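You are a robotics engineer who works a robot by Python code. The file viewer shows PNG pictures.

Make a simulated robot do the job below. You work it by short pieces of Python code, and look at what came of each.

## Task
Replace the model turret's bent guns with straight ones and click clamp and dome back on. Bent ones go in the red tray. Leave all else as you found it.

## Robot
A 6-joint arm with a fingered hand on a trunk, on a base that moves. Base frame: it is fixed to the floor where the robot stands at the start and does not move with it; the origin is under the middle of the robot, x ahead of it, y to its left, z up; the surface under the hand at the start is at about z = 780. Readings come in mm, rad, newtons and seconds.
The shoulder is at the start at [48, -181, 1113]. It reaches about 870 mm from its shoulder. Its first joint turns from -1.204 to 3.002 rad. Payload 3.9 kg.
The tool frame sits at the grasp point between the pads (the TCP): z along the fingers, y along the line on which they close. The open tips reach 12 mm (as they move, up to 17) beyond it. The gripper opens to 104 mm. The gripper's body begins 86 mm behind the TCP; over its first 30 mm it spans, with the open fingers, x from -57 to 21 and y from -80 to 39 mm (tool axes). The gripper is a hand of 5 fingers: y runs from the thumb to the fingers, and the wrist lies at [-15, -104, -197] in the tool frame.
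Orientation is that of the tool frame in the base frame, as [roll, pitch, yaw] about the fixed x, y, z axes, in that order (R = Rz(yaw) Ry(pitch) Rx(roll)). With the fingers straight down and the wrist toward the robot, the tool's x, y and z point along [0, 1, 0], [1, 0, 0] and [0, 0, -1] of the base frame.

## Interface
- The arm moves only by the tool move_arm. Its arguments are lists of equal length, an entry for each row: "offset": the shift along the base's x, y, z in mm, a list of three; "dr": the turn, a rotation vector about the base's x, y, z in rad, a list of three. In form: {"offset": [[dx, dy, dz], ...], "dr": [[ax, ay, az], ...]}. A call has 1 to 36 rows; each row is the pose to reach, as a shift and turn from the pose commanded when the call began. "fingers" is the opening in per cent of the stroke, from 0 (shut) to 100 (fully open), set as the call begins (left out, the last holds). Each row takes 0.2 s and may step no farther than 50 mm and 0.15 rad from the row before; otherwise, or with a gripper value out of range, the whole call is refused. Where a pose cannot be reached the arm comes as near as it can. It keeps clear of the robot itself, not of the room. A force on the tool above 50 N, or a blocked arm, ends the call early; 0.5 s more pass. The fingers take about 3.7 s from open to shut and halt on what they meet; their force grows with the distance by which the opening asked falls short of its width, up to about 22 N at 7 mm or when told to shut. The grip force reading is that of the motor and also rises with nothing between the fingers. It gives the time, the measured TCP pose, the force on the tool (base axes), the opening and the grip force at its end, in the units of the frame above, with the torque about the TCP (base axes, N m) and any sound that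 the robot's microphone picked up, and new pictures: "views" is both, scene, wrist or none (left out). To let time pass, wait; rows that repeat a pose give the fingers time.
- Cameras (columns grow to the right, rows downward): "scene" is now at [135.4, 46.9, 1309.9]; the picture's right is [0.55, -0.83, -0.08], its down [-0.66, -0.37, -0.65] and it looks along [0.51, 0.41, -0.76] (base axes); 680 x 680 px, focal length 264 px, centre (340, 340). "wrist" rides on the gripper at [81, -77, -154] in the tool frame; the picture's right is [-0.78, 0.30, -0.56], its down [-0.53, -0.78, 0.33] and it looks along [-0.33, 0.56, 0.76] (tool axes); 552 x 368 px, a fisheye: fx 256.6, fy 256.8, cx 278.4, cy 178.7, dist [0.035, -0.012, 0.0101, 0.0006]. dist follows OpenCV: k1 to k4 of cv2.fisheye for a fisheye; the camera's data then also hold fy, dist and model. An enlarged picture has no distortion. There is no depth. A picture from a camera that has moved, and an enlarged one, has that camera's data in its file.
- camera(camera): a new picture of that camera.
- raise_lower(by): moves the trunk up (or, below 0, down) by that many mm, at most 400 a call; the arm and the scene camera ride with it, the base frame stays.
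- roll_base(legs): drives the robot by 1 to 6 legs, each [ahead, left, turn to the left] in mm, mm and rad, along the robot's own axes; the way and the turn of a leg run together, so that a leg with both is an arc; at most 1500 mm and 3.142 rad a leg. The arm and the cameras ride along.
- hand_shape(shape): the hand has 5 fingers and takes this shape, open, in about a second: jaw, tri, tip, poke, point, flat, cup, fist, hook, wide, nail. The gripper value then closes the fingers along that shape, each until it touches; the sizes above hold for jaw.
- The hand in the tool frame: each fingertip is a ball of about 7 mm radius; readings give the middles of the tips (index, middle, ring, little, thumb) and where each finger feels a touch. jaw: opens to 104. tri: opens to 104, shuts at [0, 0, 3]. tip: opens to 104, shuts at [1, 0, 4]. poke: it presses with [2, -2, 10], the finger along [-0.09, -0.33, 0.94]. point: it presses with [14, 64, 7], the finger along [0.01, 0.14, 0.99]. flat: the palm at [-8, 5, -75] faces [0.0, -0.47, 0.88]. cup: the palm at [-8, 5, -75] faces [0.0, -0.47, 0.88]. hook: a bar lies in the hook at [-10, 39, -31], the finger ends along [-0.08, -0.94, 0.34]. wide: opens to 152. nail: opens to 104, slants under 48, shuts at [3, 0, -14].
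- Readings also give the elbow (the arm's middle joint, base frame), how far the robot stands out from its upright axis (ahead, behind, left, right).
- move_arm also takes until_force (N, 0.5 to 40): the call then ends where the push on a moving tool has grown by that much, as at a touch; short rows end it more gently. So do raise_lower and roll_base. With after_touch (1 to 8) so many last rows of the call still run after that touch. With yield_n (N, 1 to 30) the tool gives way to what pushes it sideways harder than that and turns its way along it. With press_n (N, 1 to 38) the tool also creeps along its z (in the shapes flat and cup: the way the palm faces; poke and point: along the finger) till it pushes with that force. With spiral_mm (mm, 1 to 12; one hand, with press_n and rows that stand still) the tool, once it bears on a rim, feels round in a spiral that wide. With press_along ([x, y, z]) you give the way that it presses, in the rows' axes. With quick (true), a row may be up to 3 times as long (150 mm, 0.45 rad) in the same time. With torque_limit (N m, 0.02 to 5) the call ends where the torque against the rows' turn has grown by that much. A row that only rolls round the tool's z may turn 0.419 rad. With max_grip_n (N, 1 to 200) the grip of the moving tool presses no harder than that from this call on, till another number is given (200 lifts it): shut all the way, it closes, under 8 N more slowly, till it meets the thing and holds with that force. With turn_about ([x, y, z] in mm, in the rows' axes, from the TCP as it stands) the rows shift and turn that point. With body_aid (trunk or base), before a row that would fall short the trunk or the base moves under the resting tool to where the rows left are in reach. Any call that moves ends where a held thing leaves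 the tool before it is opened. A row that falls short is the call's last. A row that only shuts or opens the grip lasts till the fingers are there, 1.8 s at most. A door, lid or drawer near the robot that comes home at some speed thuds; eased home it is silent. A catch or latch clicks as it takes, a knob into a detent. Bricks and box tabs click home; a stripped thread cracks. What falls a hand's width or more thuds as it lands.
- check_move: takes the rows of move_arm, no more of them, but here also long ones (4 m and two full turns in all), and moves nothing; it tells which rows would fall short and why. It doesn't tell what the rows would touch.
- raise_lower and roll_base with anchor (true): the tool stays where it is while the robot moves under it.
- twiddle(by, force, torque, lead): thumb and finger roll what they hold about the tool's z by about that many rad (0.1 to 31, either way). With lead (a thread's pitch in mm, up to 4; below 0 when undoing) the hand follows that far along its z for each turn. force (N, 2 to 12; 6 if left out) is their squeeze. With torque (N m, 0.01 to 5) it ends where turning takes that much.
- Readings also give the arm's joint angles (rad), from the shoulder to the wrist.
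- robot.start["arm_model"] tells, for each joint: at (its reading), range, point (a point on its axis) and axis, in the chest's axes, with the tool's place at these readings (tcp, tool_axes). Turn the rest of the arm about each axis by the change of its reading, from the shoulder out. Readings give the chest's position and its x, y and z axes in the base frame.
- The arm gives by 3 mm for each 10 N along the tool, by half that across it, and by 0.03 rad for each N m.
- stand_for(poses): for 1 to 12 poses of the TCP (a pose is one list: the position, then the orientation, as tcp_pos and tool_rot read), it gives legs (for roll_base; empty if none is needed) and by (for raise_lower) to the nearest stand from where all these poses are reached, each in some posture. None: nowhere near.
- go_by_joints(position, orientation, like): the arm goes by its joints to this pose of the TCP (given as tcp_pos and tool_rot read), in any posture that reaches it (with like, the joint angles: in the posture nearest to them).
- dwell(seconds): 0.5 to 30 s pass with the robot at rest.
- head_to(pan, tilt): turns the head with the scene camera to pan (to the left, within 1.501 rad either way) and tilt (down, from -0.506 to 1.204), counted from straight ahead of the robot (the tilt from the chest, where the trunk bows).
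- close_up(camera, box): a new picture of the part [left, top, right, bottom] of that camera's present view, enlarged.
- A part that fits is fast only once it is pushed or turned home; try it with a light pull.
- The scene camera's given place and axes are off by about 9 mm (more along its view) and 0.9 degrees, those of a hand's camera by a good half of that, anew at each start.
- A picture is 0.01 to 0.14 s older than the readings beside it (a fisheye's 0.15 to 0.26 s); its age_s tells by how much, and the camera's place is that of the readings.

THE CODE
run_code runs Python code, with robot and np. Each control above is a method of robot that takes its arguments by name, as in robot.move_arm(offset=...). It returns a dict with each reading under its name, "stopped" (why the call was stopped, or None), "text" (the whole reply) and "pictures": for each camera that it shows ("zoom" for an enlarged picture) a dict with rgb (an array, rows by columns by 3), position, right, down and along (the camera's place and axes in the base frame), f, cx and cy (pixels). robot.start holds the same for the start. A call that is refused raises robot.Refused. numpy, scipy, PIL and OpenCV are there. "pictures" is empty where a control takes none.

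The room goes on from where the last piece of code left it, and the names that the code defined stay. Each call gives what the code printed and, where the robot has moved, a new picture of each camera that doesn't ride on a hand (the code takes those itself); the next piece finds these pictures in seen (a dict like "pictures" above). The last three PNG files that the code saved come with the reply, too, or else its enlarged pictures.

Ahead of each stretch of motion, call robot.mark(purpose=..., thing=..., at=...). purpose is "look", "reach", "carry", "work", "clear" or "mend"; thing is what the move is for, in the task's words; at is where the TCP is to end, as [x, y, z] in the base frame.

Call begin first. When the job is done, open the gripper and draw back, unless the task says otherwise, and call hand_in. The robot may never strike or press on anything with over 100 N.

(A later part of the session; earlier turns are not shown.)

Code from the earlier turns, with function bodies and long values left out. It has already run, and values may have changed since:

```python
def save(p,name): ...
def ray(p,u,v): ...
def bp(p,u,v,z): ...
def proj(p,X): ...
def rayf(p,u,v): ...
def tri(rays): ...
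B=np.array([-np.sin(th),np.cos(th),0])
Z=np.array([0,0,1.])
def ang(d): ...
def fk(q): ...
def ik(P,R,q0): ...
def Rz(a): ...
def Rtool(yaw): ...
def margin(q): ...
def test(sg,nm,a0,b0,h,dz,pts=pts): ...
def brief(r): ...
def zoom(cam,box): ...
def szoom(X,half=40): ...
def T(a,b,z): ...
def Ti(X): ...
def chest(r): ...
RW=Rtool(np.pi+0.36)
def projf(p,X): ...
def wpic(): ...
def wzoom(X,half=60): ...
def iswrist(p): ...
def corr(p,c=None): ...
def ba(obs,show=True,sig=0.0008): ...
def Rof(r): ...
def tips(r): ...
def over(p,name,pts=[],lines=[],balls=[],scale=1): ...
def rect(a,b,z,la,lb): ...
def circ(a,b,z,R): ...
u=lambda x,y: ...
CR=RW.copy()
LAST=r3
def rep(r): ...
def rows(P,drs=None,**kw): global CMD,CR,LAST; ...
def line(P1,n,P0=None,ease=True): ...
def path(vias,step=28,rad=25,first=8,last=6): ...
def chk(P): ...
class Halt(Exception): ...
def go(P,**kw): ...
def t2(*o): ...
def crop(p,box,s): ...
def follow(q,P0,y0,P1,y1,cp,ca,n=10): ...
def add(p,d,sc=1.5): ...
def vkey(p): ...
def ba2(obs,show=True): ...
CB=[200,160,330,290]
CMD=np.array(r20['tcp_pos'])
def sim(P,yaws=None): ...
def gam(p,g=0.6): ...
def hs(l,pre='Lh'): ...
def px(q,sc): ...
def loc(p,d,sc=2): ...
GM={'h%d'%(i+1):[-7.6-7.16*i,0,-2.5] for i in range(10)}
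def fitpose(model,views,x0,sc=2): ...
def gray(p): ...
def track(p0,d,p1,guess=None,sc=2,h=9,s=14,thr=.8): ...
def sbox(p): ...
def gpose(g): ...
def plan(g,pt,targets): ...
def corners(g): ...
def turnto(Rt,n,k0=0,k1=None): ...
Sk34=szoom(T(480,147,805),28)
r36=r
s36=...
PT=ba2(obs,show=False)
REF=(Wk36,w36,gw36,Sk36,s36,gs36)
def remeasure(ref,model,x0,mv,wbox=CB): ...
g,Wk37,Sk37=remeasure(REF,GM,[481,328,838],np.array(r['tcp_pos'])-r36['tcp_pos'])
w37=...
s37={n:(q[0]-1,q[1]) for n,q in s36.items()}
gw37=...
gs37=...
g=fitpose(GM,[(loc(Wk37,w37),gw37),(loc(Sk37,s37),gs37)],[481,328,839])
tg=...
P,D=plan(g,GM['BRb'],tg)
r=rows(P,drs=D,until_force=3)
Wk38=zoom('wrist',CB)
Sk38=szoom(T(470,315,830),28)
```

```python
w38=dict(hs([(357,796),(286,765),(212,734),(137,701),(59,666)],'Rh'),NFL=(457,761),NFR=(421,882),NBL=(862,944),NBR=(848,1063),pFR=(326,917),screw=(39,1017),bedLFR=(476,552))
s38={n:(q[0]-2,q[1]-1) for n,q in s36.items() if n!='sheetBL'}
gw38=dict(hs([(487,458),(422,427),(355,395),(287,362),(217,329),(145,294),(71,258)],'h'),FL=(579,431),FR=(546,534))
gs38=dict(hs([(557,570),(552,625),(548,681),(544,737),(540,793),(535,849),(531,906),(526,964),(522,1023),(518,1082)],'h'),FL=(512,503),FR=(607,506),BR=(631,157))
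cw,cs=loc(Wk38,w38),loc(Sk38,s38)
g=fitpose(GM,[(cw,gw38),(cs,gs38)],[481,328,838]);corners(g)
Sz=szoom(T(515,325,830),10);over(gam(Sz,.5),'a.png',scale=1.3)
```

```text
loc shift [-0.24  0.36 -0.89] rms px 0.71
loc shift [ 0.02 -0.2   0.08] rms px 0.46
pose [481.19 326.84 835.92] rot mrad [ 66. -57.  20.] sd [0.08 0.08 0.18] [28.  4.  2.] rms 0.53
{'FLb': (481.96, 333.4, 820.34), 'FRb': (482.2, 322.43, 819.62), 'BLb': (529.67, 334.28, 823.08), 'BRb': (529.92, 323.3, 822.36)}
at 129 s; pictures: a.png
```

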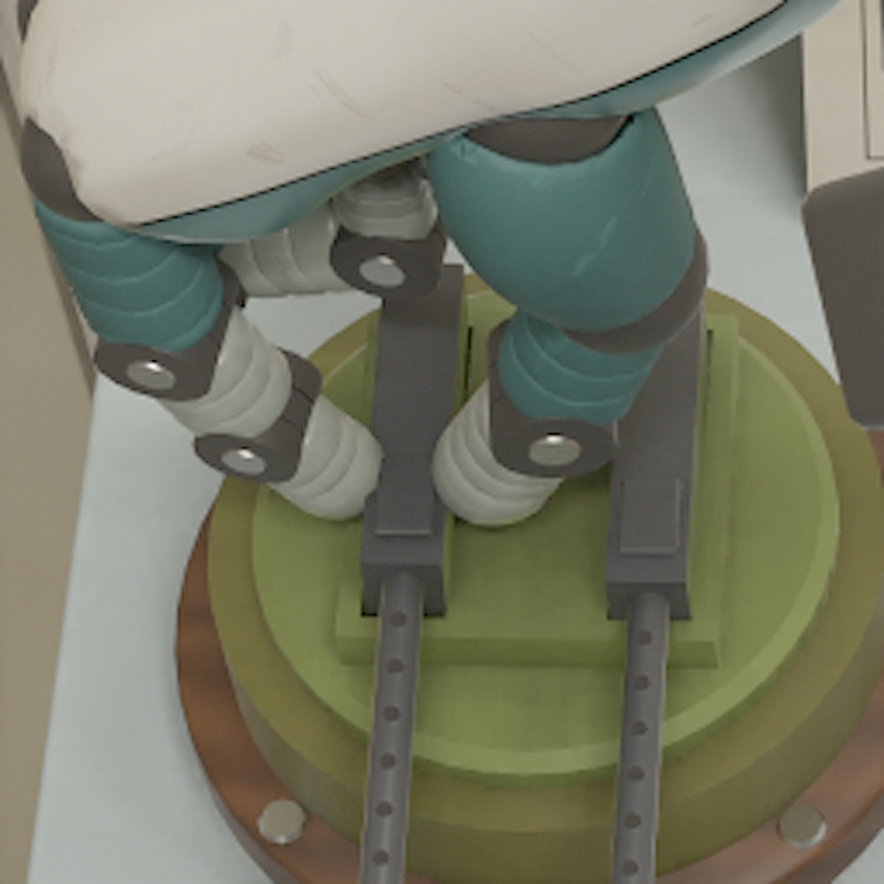

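```python
tg=[((481.2,322.6,819.6),[.05,-.05,.008]),((480.4,322.7,819.6),[.04,-.04,-.002]),((480.4,322.7,819.6),[.03,-.01,-.004]),((480.6,322.7,819.4),[.02,.015,0])]+[((480.9,322.8,z),[.01,.01,.002]) for z in (818.4,817.4,816.4,815.6)]
P,D=plan(g,GM['FRb'],tg)
r=rows(P,drs=D,until_force=3.5)
r39=r
Wk39=zoom('wrist',CB);Sk39=szoom(T(470,315,830),28)
over(gam(Wk39),'a.png',scale=2)
over(gam(Sk39),'b.png',scale=2)
```

```text
t 130.9 tcp [496.6 330.6 839. ] cmd [496.6 330.6 839. ] rot mrad [-23.  69. -68.] F [-1.9  0.7  1.1] Tq [ 0.01 -0.03  0.01] gap 10.7 grip 8.3 stopped stopped in row 8: the force on the tool changed by as much as was asked; the commanded pose now lies on the row's line, as far along as the tool got
    fingertips: [[1.4, 7.8, 3.0], [-8.0, -2.1, -58.5], [-25.4, -4.4, -64.9], [-37.2, -6.2, -69.6], [-0.4, -12.9, 2.1]]
    touch: [[0.8, 2.6, 3.3], -, -, -, [1.1, -7.7, 1.8]]
    joint angles: [0.314, 0.33, 0.0, 1.452, -2.278, 1.447, 2.192]
    joints allow a turn about the tool's z of: [0.698, -1.222]
    stopped in row 8: the force on the tool changed by as much as was asked; the commanded pose now lies on the row's line, as far along as the tool got
at 131 s; pictures: scene, a.png, b.png
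```

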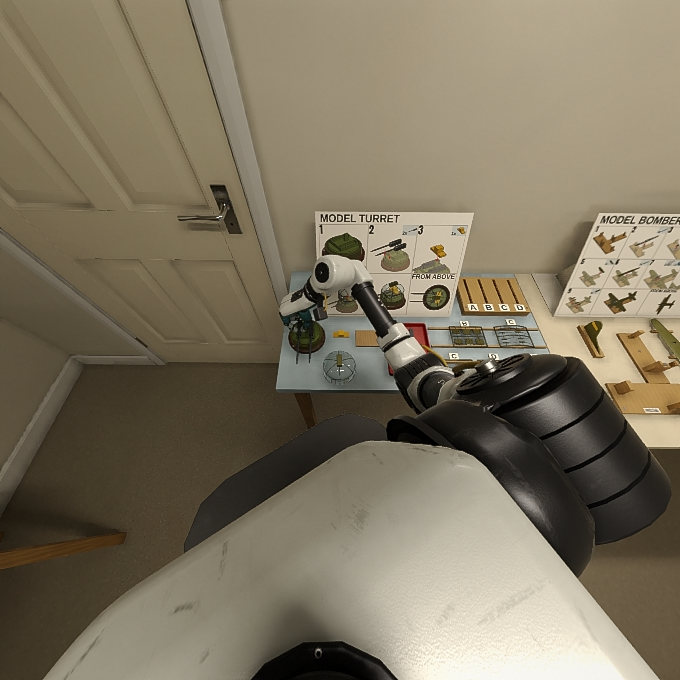

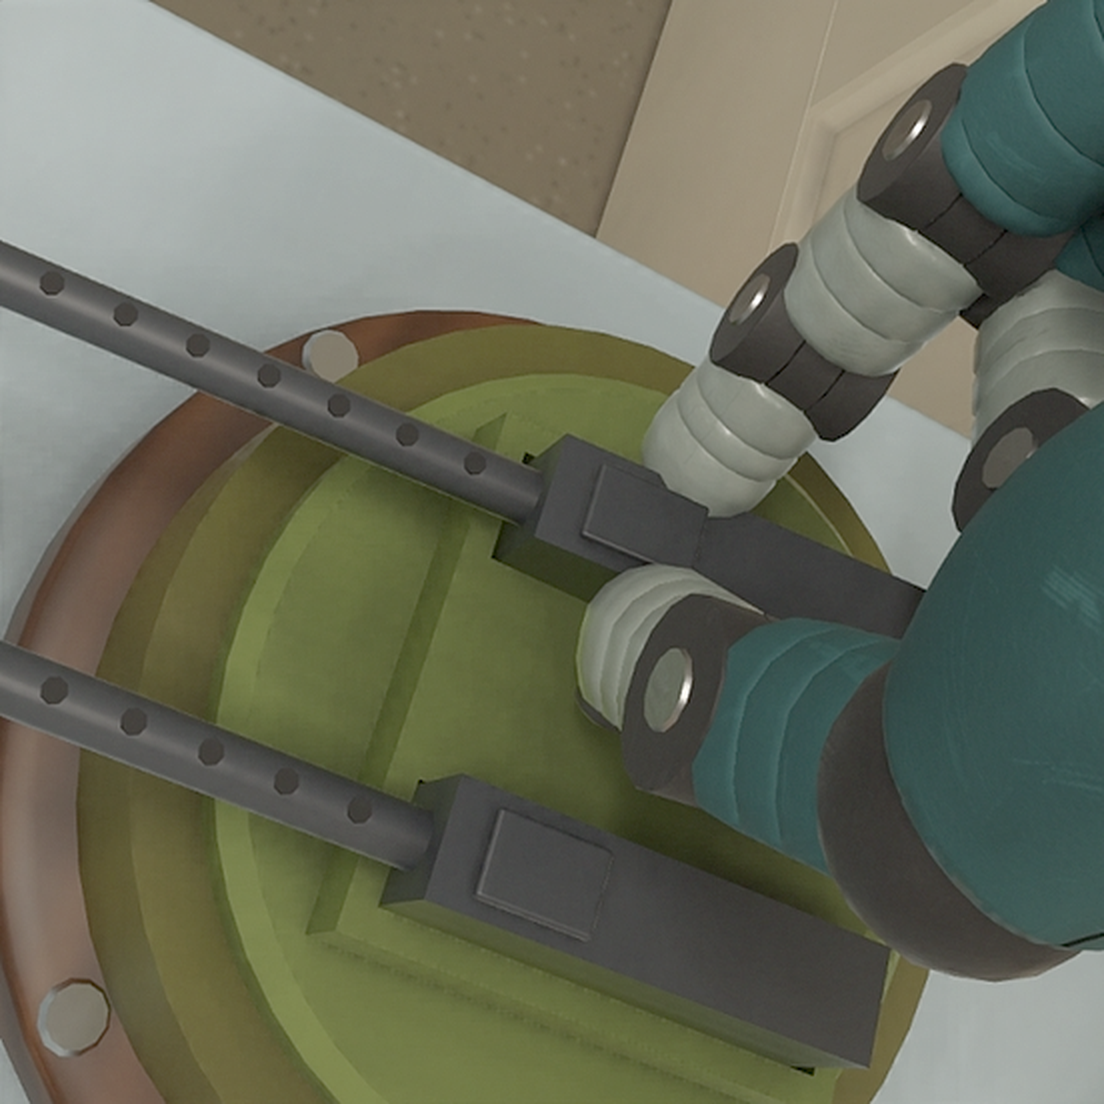

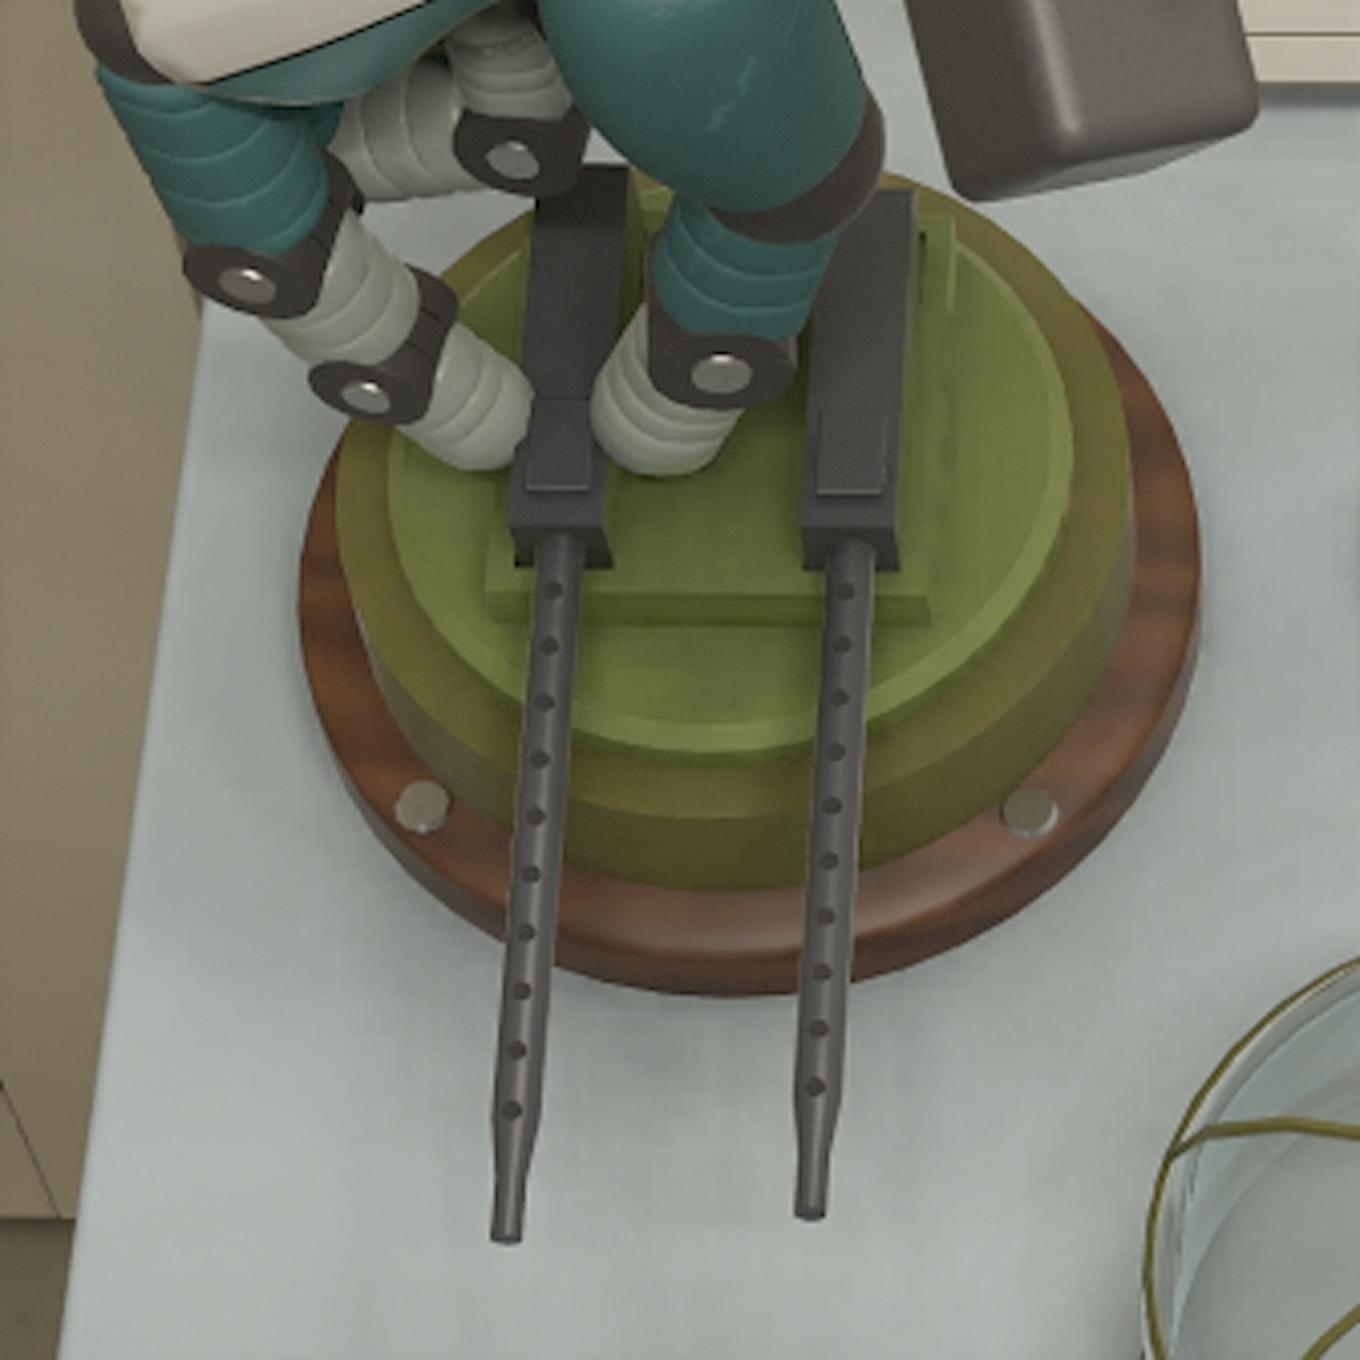

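```python
w39=dict(hs([(359,809),(287,781),(211,751),(134,721),(54,690)],'Rh'),NFL=(461,773),NFR=(425,899),NBL=(890,951),NBR=(871,1068),pFR=(338,930),screw=(76,1015),bedLFR=(491,557),screwL=(331,354),pFL=(508,412),bedLFL=(526,452))
s39={n:(q[0]+1,q[1]-2) for n,q in s36.items() if n!='sheetBL'}
gw39=dict(hs([(475,463),(408,434),(339,405),(269,376),(198,345),(126,314),(52,283)],'h'),FL=(567,433),FR=(533,538))
gs39=dict(hs([(554,590),(549,646),(545,702),(540,759),(536,816),(531,874),(526,932),(522,991),(517,1050),(512,1110)],'h'),FL=(508,525),FR=(602,526),BR=(629,166))
cw,cs=loc(Wk39,w39),loc(Sk39,s39)
g=fitpose(GM,[(cw,gw39),(cs,gs39)],[481,328,834]);corners(g)
```

```text
loc shift [-0.75 -0.34  0.49] rms px 0.65
loc shift [-0.04 -0.08  0.06] rms px 0.46
pose [480.67 328.01 832.19] rot mrad [  15. -101.    8.] sd [0.07 0.09 0.19] [33.  4.  3.] rms 0.56
{'FLb': (482.24, 333.76, 816.35), 'FRb': (482.34, 322.76, 816.19), 'BLb': (529.8, 334.11, 821.19), 'BRb': (529.89, 323.11, 821.03)}
at 131 s; pictures: none, as the robot has not moved
```

```python
P=[CMD+T(*o) for o in [(-1.5,-.3,0),(-2.8,-.5,0),(-2.8,-.5,-.3),(-2.5,-.5,-.9),(-2.1,-.5,-1.6),(-1.8,-.5,-2.3),(-1.8,-.5,-2.9)]]
D=[B*x for x in (0,0,.015,.035,.05,.06,.06)]
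r=rows(P,drs=D,until_force=5)
r40=r
Wk40=zoom('wrist',CB);Sk40=szoom(T(470,315,830),28)
over(gam(Wk40),'a.png',scale=1.5)
over(gam(Sk40),'b.png',scale=2)
```

```text
t 132.4 tcp [495.4 328.8 835. ] cmd [494.8 330.1 836.1] rot mrad [-24. 125. -67.] F [0.8 0.4 3.3] Tq [ 0.02  0.   -0.04] gap 10.7 grip 7.9 stopped None
    fingertips: [[1.4, 7.8, 3.0], [-8.0, -2.1, -58.5], [-25.4, -4.4, -64.9], [-37.2, -6.2, -69.6], [-0.4, -12.9, 2.1]]
    touch: [[0.7, 3.1, 2.5], -, -, -, [-0.1, -7.4, 1.5]]
    joint angles: [0.335, 0.33, 0.0, 1.403, -2.253, 1.47, 2.196]
    joints allow a turn about the tool's z of: [0.698, -1.222]
at 132 s; pictures: scene, a.png, b.png
```

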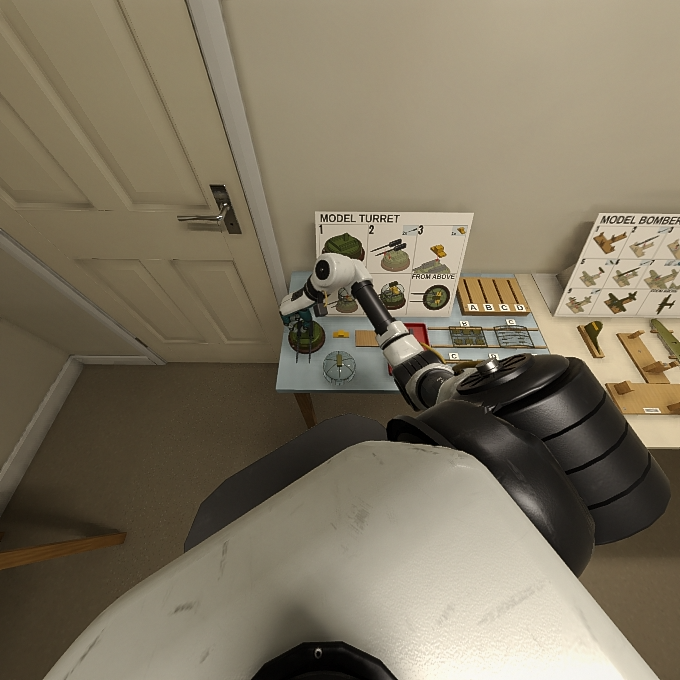

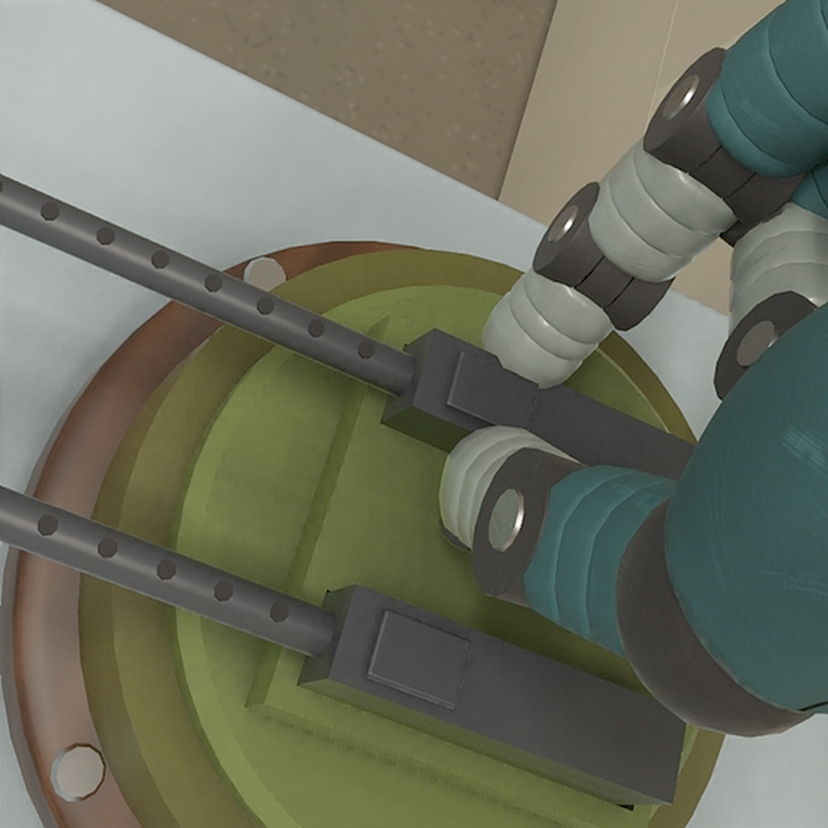

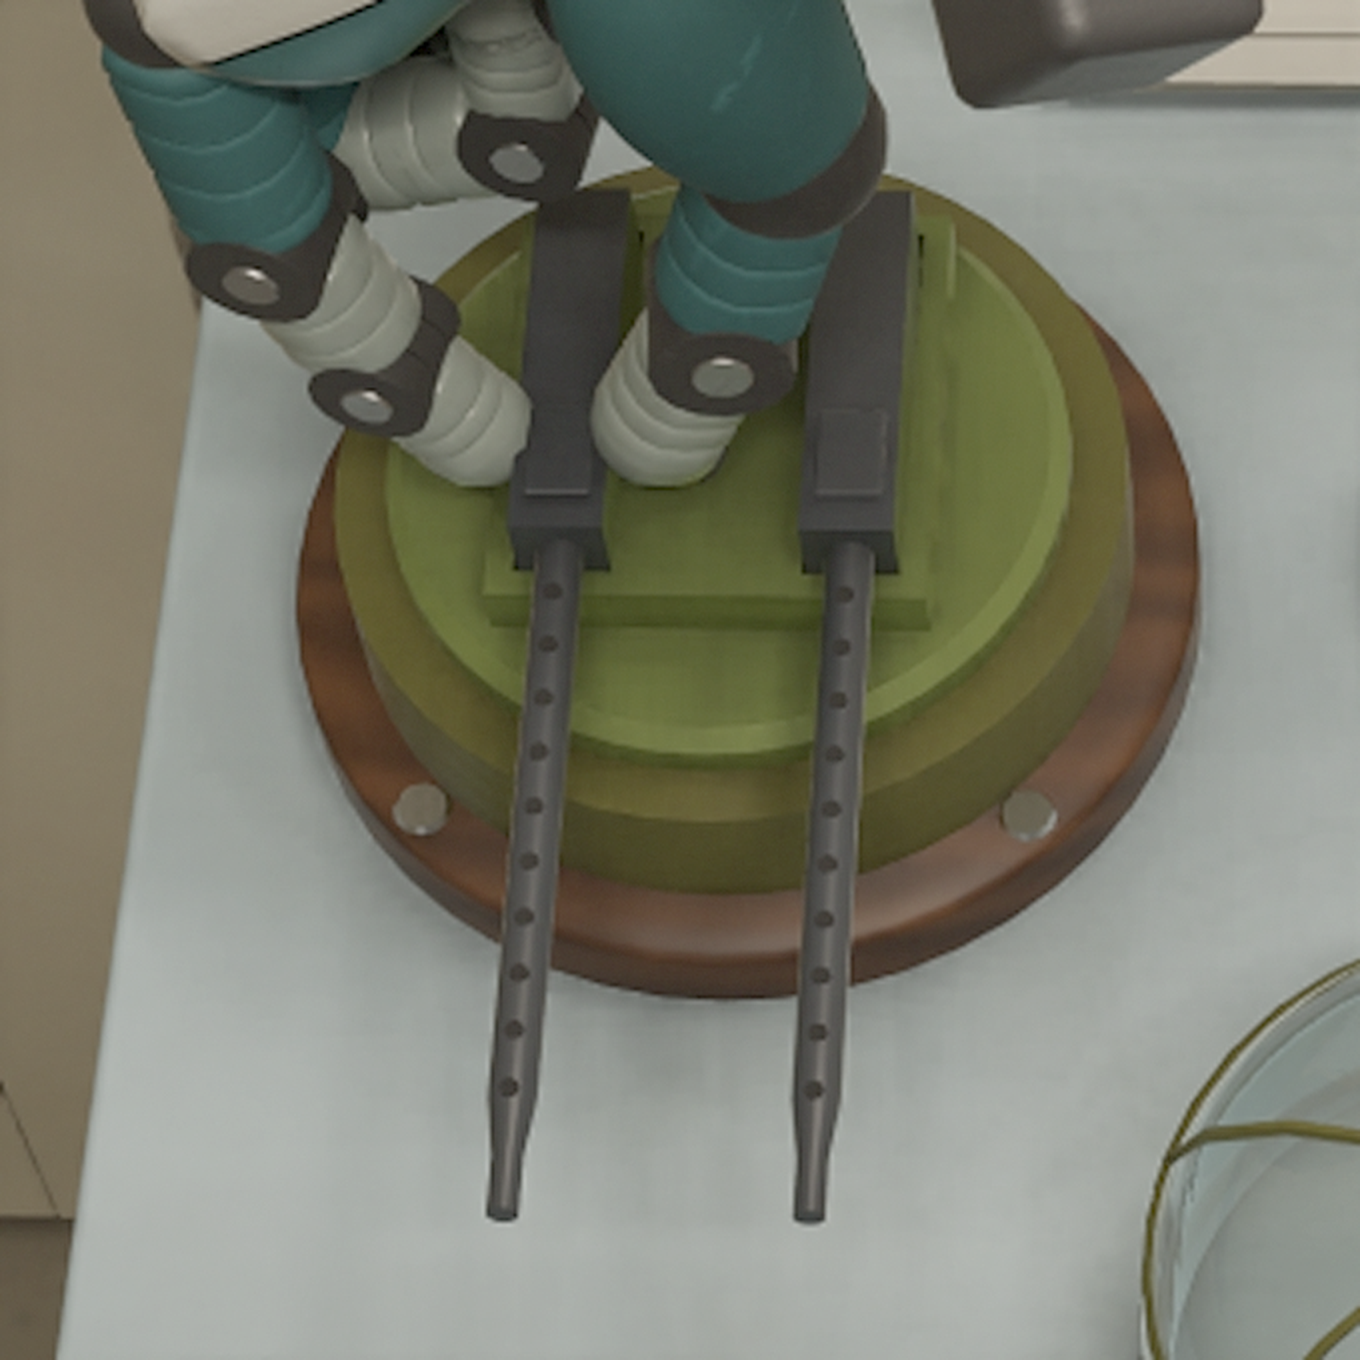

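```python
c=corr(Sk34);k=np.array([Ti(bp(c,*u(*q),796.3)) for q in [(59,269),(154,270),(154,361),(58,360)]]);print(k,k.mean(0))
KC=k.mean(0)
robot.mark(purpose='clear',thing='straight gun',at=list(CMD+Z*16))
r=go([CMD+Z*0.8],fingers=15.5)
r=go(line(CMD+Z*15,2,ease=False))
robot.mark(purpose='reach',thing='clamp',at=list(T(KC[0],KC[1],799)))
P=path([CMD+Z*18,T(KC[0],KC[1]+8,870),T(KC[0],KC[1],816)],rad=25,first=14);P+=[P[-1]]
r=go(P,drs=turnto(RW,len(P),1,len(P)-4),fingers=25)
r41=r
Wk41=zoom('wrist',CB);Sk41=szoom(T(505,207,800),22);St41=szoom(T(490,312,825),24)
L=[rect(KC[0],KC[1],796.3,18,16)]
over(Wk41,'a.png',balls=tips(r)[[0,4]],lines=L,scale=1.5)
over(Sk41,'b.png',balls=tips(r)[[0,4]],lines=L,scale=1.5);over(gam(St41),'c.png',scale=2)
```

```text
[[522.742 216.151 796.3  ]
 [522.836 200.375 796.3  ]
 [505.011 200.301 796.3  ]
 [504.918 216.06  796.3  ]] [513.877 208.222 796.3  ]
t 133.2 tcp [494.4 329.9 834.6] cmd [494.8 330.1 836.9] rot mrad [-24. 125. -68.] F [-0.5  0.4  1.2] Tq [-0.   -0.01  0.02] gap 13.7 grip 0.0 stopped None
    fingertips: [[0.8, 10.5, 4.8], [-8.0, -2.1, -58.5], [-25.4, -4.4, -64.9], [-37.2, -6.2, -69.6], [-1.1, -15.0, 2.7]]
    touch: [-, -, -, -, [-6.1, -15.9, 10.0]]
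    joint angles: [0.335, 0.328, 0.0, 1.401, -2.255, 1.47, 2.196]
    joints allow a turn about the tool's z of: [0.698, -1.222]
t 134.1 tcp [496.3 328.9 848.2] cmd [494.8 330.1 851.9] rot mrad [-24. 126. -68.] F [-0.1  0.  -0.3] Tq [ 0.    0.01 -0.01] gap 18.0 grip 0.1 stopped None
    fingertips: [[0.1, 13.9, 4.0], [-7.8, -3.8, -52.1], [-25.6, -7.8, -59.7], [-35.8, -7.9, -66.1], [-1.1, -15.0, 2.7]]
    joint angles: [0.349, 0.337, 0.0, 1.429, -2.25, 1.501, 2.224]
    joints allow a turn about the tool's z of: [0.698, -1.047]
t 136.2 tcp [513.  207.8 813.8] cmd [513.9 208.2 816. ] rot mrad [73. 15. -5.] F [ 0.3 -1.1  0.8] Tq [-0.01 -0.02 -0.02] gap 29.0 grip 0.0 stopped None
    fingertips: [[0.6, 20.7, 4.3], [-9.2, -4.1, -47.0], [-25.0, -6.9, -56.0], [-35.7, -8.7, -61.9], [0.4, -20.5, 2.1]]
    joint angles: [0.098, 0.641, 0.0, 1.396, -1.822, 1.236, 1.89]
    joints allow a turn about the tool's z of: [0.698, -1.222]
at 136 s; pictures: scene, a.png, b.png, c.png
```

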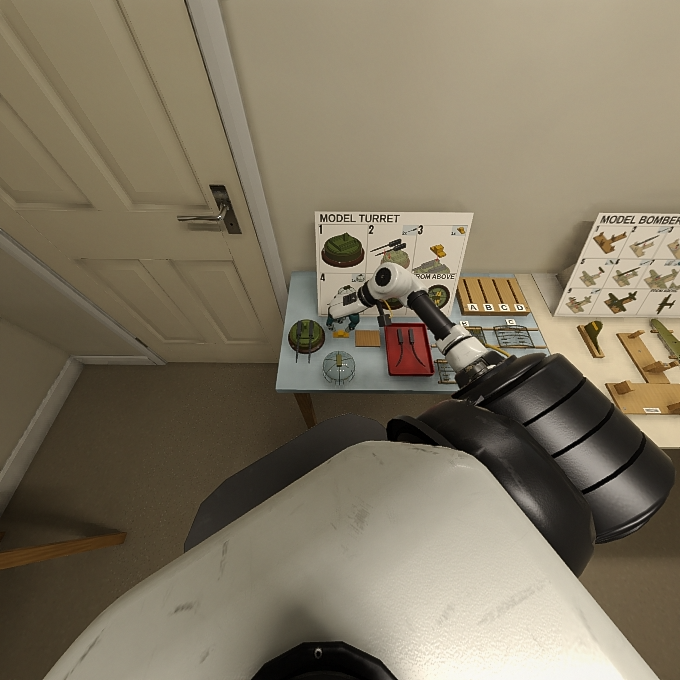

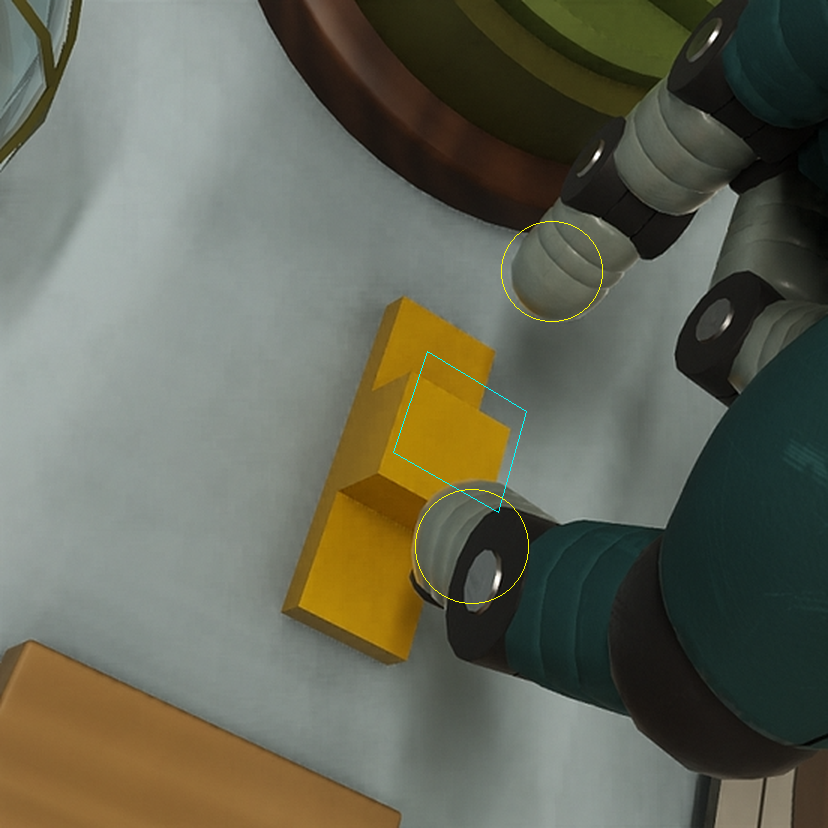

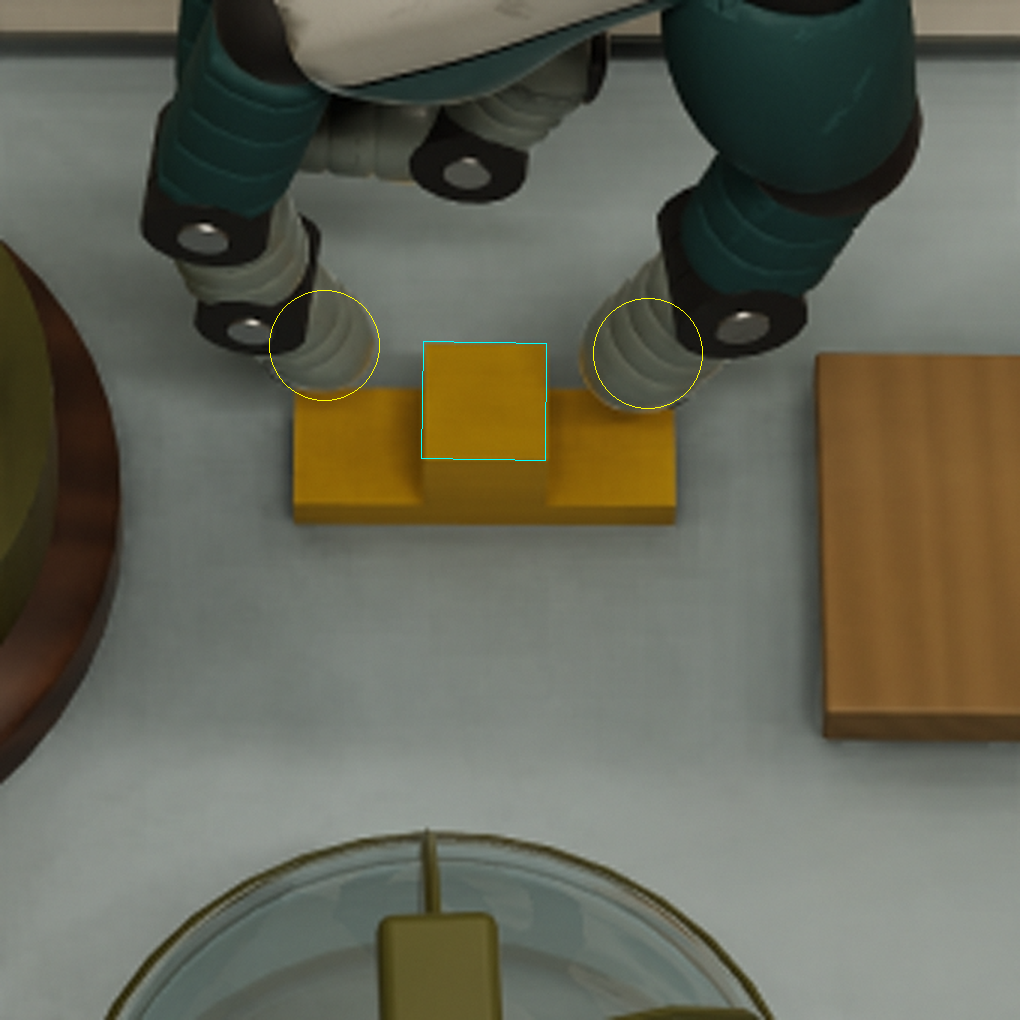

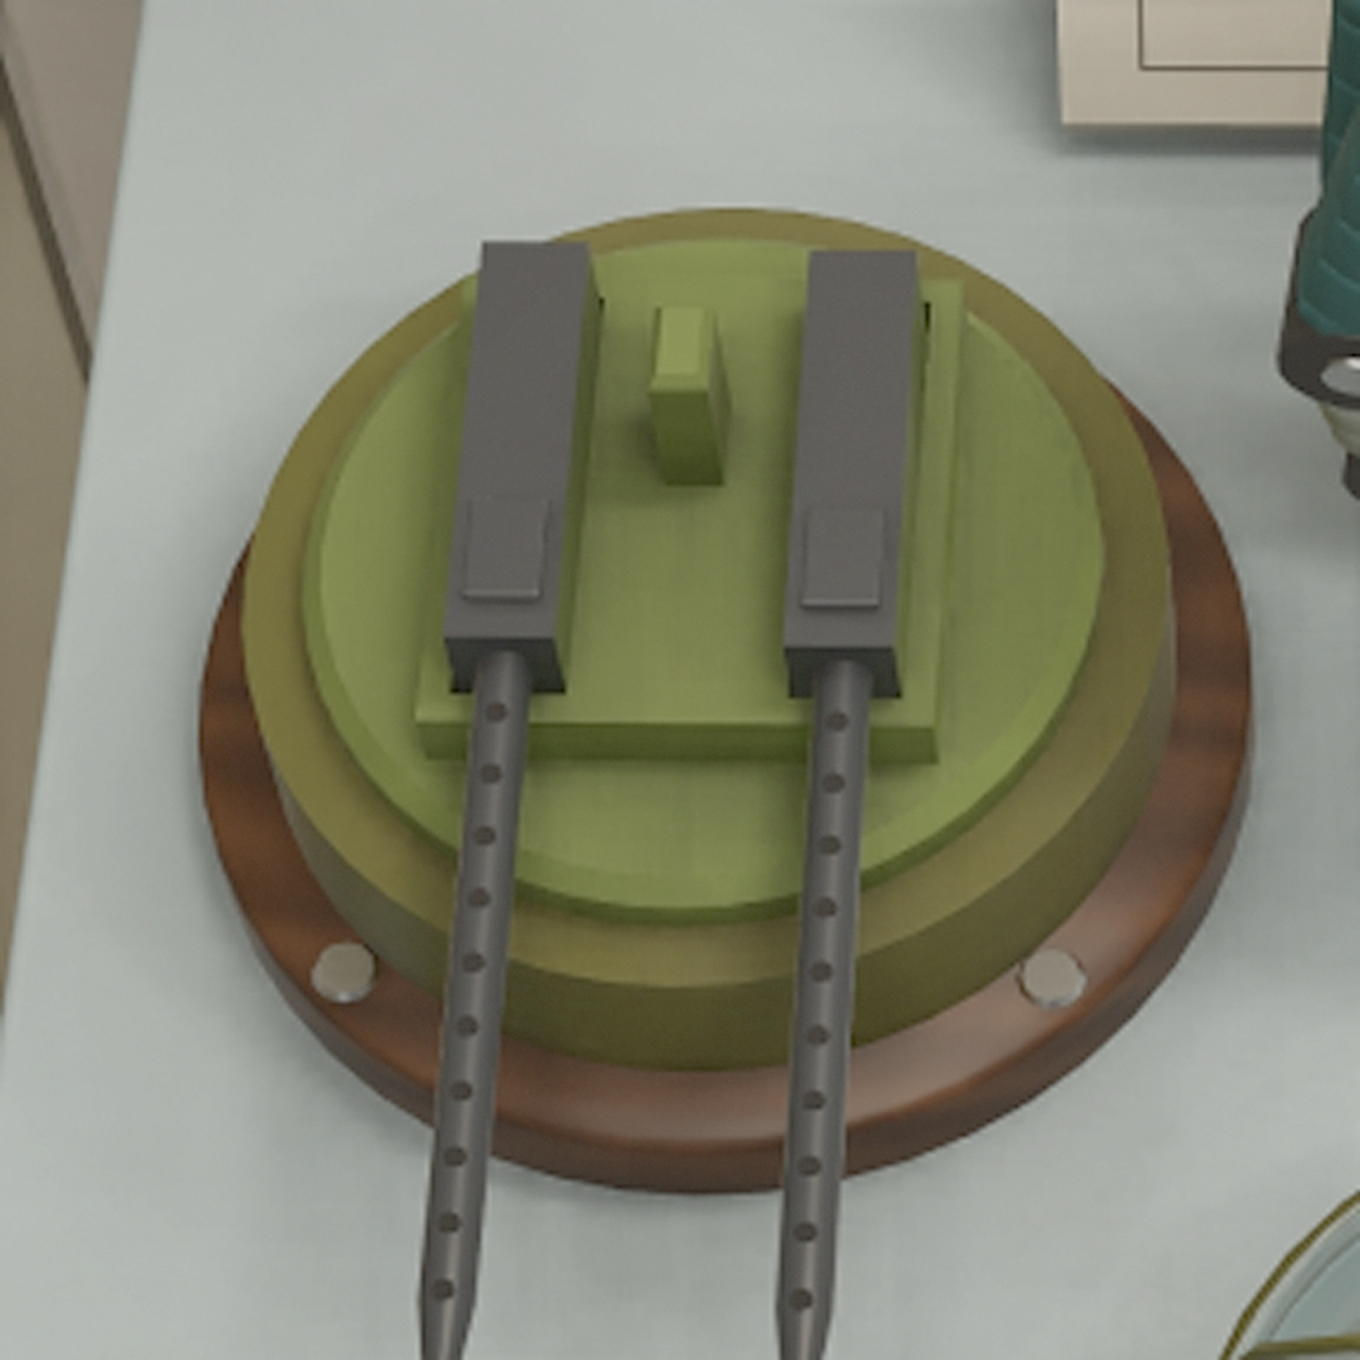

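```python
def sync():
    global CMD,CR
    CMD=np.array(LAST['tcp_pos'],float);CR=Rof(LAST)
sync()
P=line(T(513.2,207.3,802),3,ease=False);P+=line(T(513.2,207.3,795),6,P0=P[-1],ease=False)
r=rows(P,drs=turnto(RW,len(P),0,1),until_force=2)
assert Ti(r['tcp_pos'])[2]<801.5
r=rows([CMD]*2,fingers=0,max_grip_n=8,press_n=1.5)
r42=r
Wk42=zoom('wrist',CB);Sk42=szoom(T(505,207,800),22)
over(Wk42,'a.png',scale=1.5)
over(Sk42,'b.png',scale=1.5)
```

```text
t 138.8 tcp [515.3 206.4 796.9] cmd [515.3 206.4 796.9] rot mrad [ -1. -11.  -2.] F [ 0.1 -0.1 -0.8] Tq [-0.01  0.01 -0.02] gap 23.3 grip 8.1 stopped stopped in row 9: the force on the tool changed by as much as was asked; the commanded pose now lies on the row's line, as far along as the tool got
    fingertips: [[1.3, 12.1, 2.2], [-8.2, -2.6, -49.7], [-25.5, -7.2, -57.4], [-36.5, -7.5, -63.5], [0.9, -14.1, 1.4]]
    touch: [[1.9, 7.5, 1.9], -, -, -, [1.0, -8.1, 1.6]]
    joint angles: [0.108, 0.611, 0.0, 1.395, -1.936, 1.246, 1.908]
    joints allow a turn about the tool's z of: [0.698, -1.222]
    stopped in row 9: the force on the tool changed by as much as was asked; the commanded pose now lies on the row's line, as far along as the tool got
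t 139.8 tcp [513.7 207.7 797.8] cmd [513.7 207.7 797.8] rot mrad [ -1. -11.  -2.] F [ 0.3 -0.   1.8] Tq [ 0.01  0.02 -0.02] gap 14.7 grip 8.3 stopped None
    mean force: [0.36, -0.06, 2.59]
    fingertips: [[1.1, 11.4, 4.0], [-7.6, -2.6, -57.8], [-24.9, -6.4, -64.0], [-36.3, -6.5, -69.8], [0.9, -14.1, 1.4]]
    touch: [[1.0, 8.4, 4.3], -, -, -, [0.7, -7.5, 1.8]]
    joint angles: [0.11, 0.609, 0.0, 1.395, -1.936, 1.248, 1.908]
    joints allow a turn about the tool's z of: [0.698, -1.222]
at 140 s; pictures: scene, a.png, b.png
```

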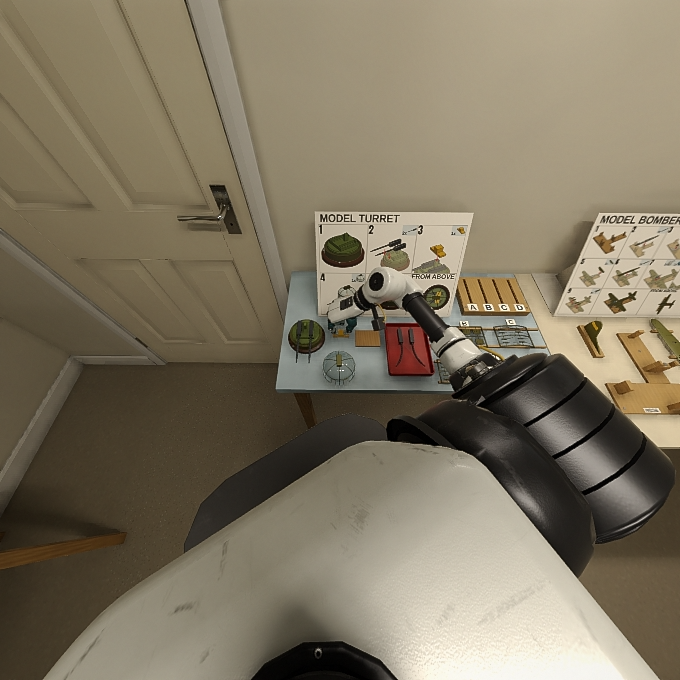

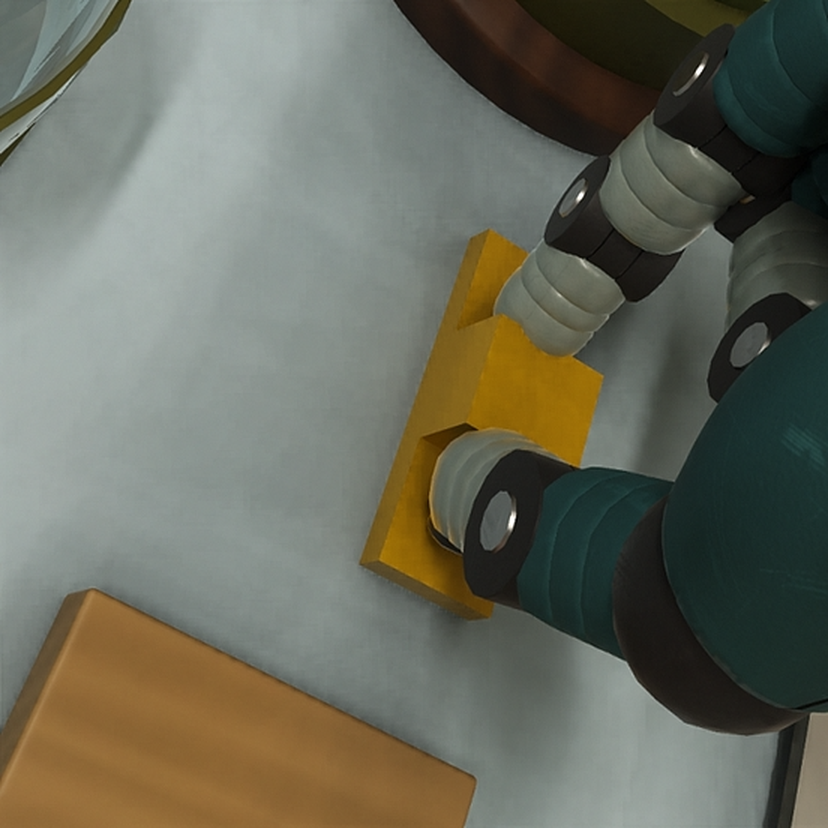

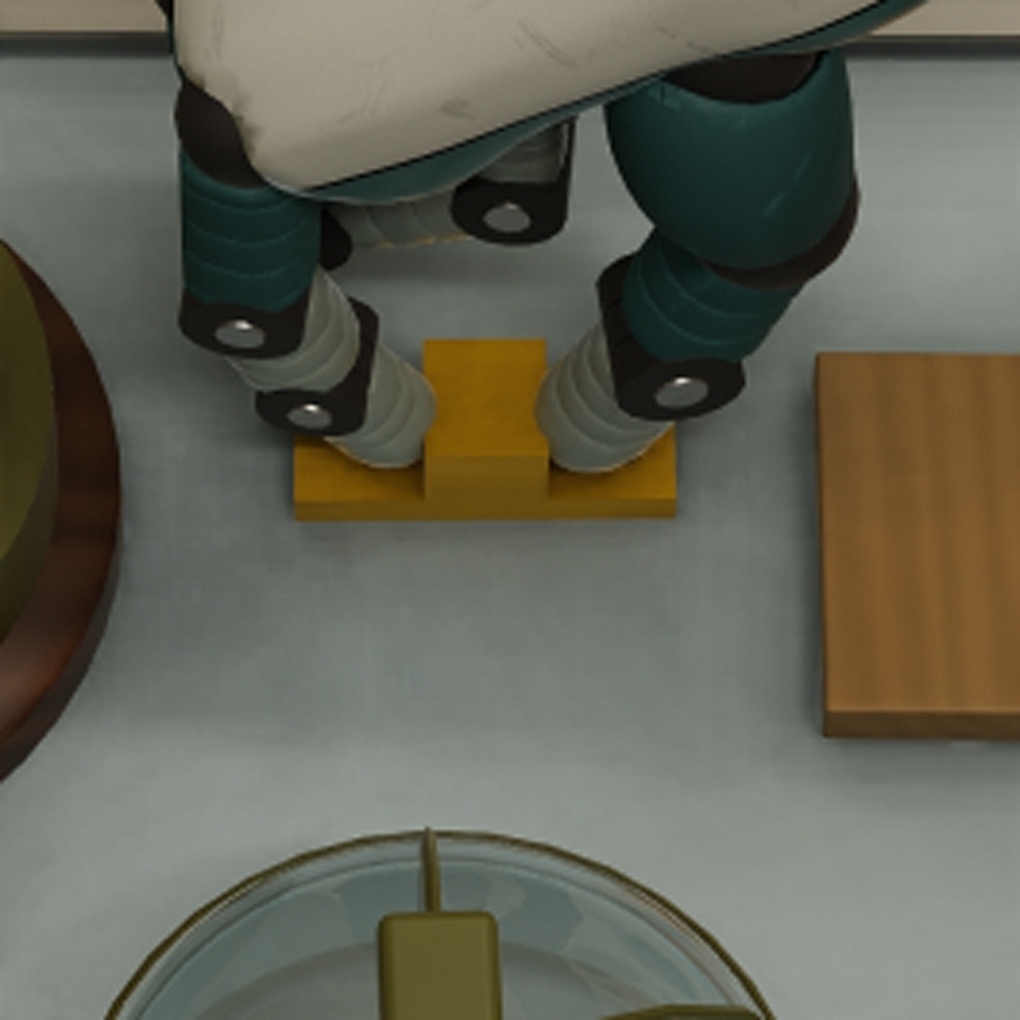

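```python
sync()
robot.mark(purpose='carry',thing='clamp',at=list(T(510.5,311.3,853)))
P=path([CMD+Z*78,T(510.3,311.3,879),T(510.3,311.3,864)],rad=22,step=24,first=6,last=4);P+=[P[-1]]*2
r=go(P,drs=[[0,0,-0.015*min(1,i/5)] for i in range(len(P))])
r43=r
Wk43=zoom('wrist',CB);Sk43=szoom(T(495,312,830),24)
over(gam(Wk43),'a.png',scale=2)
over(gam(Sk43),'b.png',scale=2)
```

```text
t 142.6 tcp [512.2 312.  863. ] cmd [510.3 311.3 864. ] rot mrad [  1. -10. -12.] F [-0.2  0.5  0.1] Tq [-0.05  0.02  0.01] gap 14.2 grip 8.1 stopped None
    mean force: [0.26, 0.09, -0.31]
    fingertips: [[1.2, 13.8, 4.3], [-7.2, -1.6, -59.5], [-25.0, -4.6, -66.3], [-36.3, -6.5, -69.8], [0.9, -14.1, 1.4]]
    touch: [[0.5, 7.3, 4.1], -, -, -, [0.7, -7.1, 2.7]]
    joint angles: [0.314, 0.403, 0.0, 1.501, -2.206, 1.445, 2.138]
    joints allow a turn about the tool's z of: [0.698, -1.047]
at 143 s; pictures: scene, a.png, b.png
```

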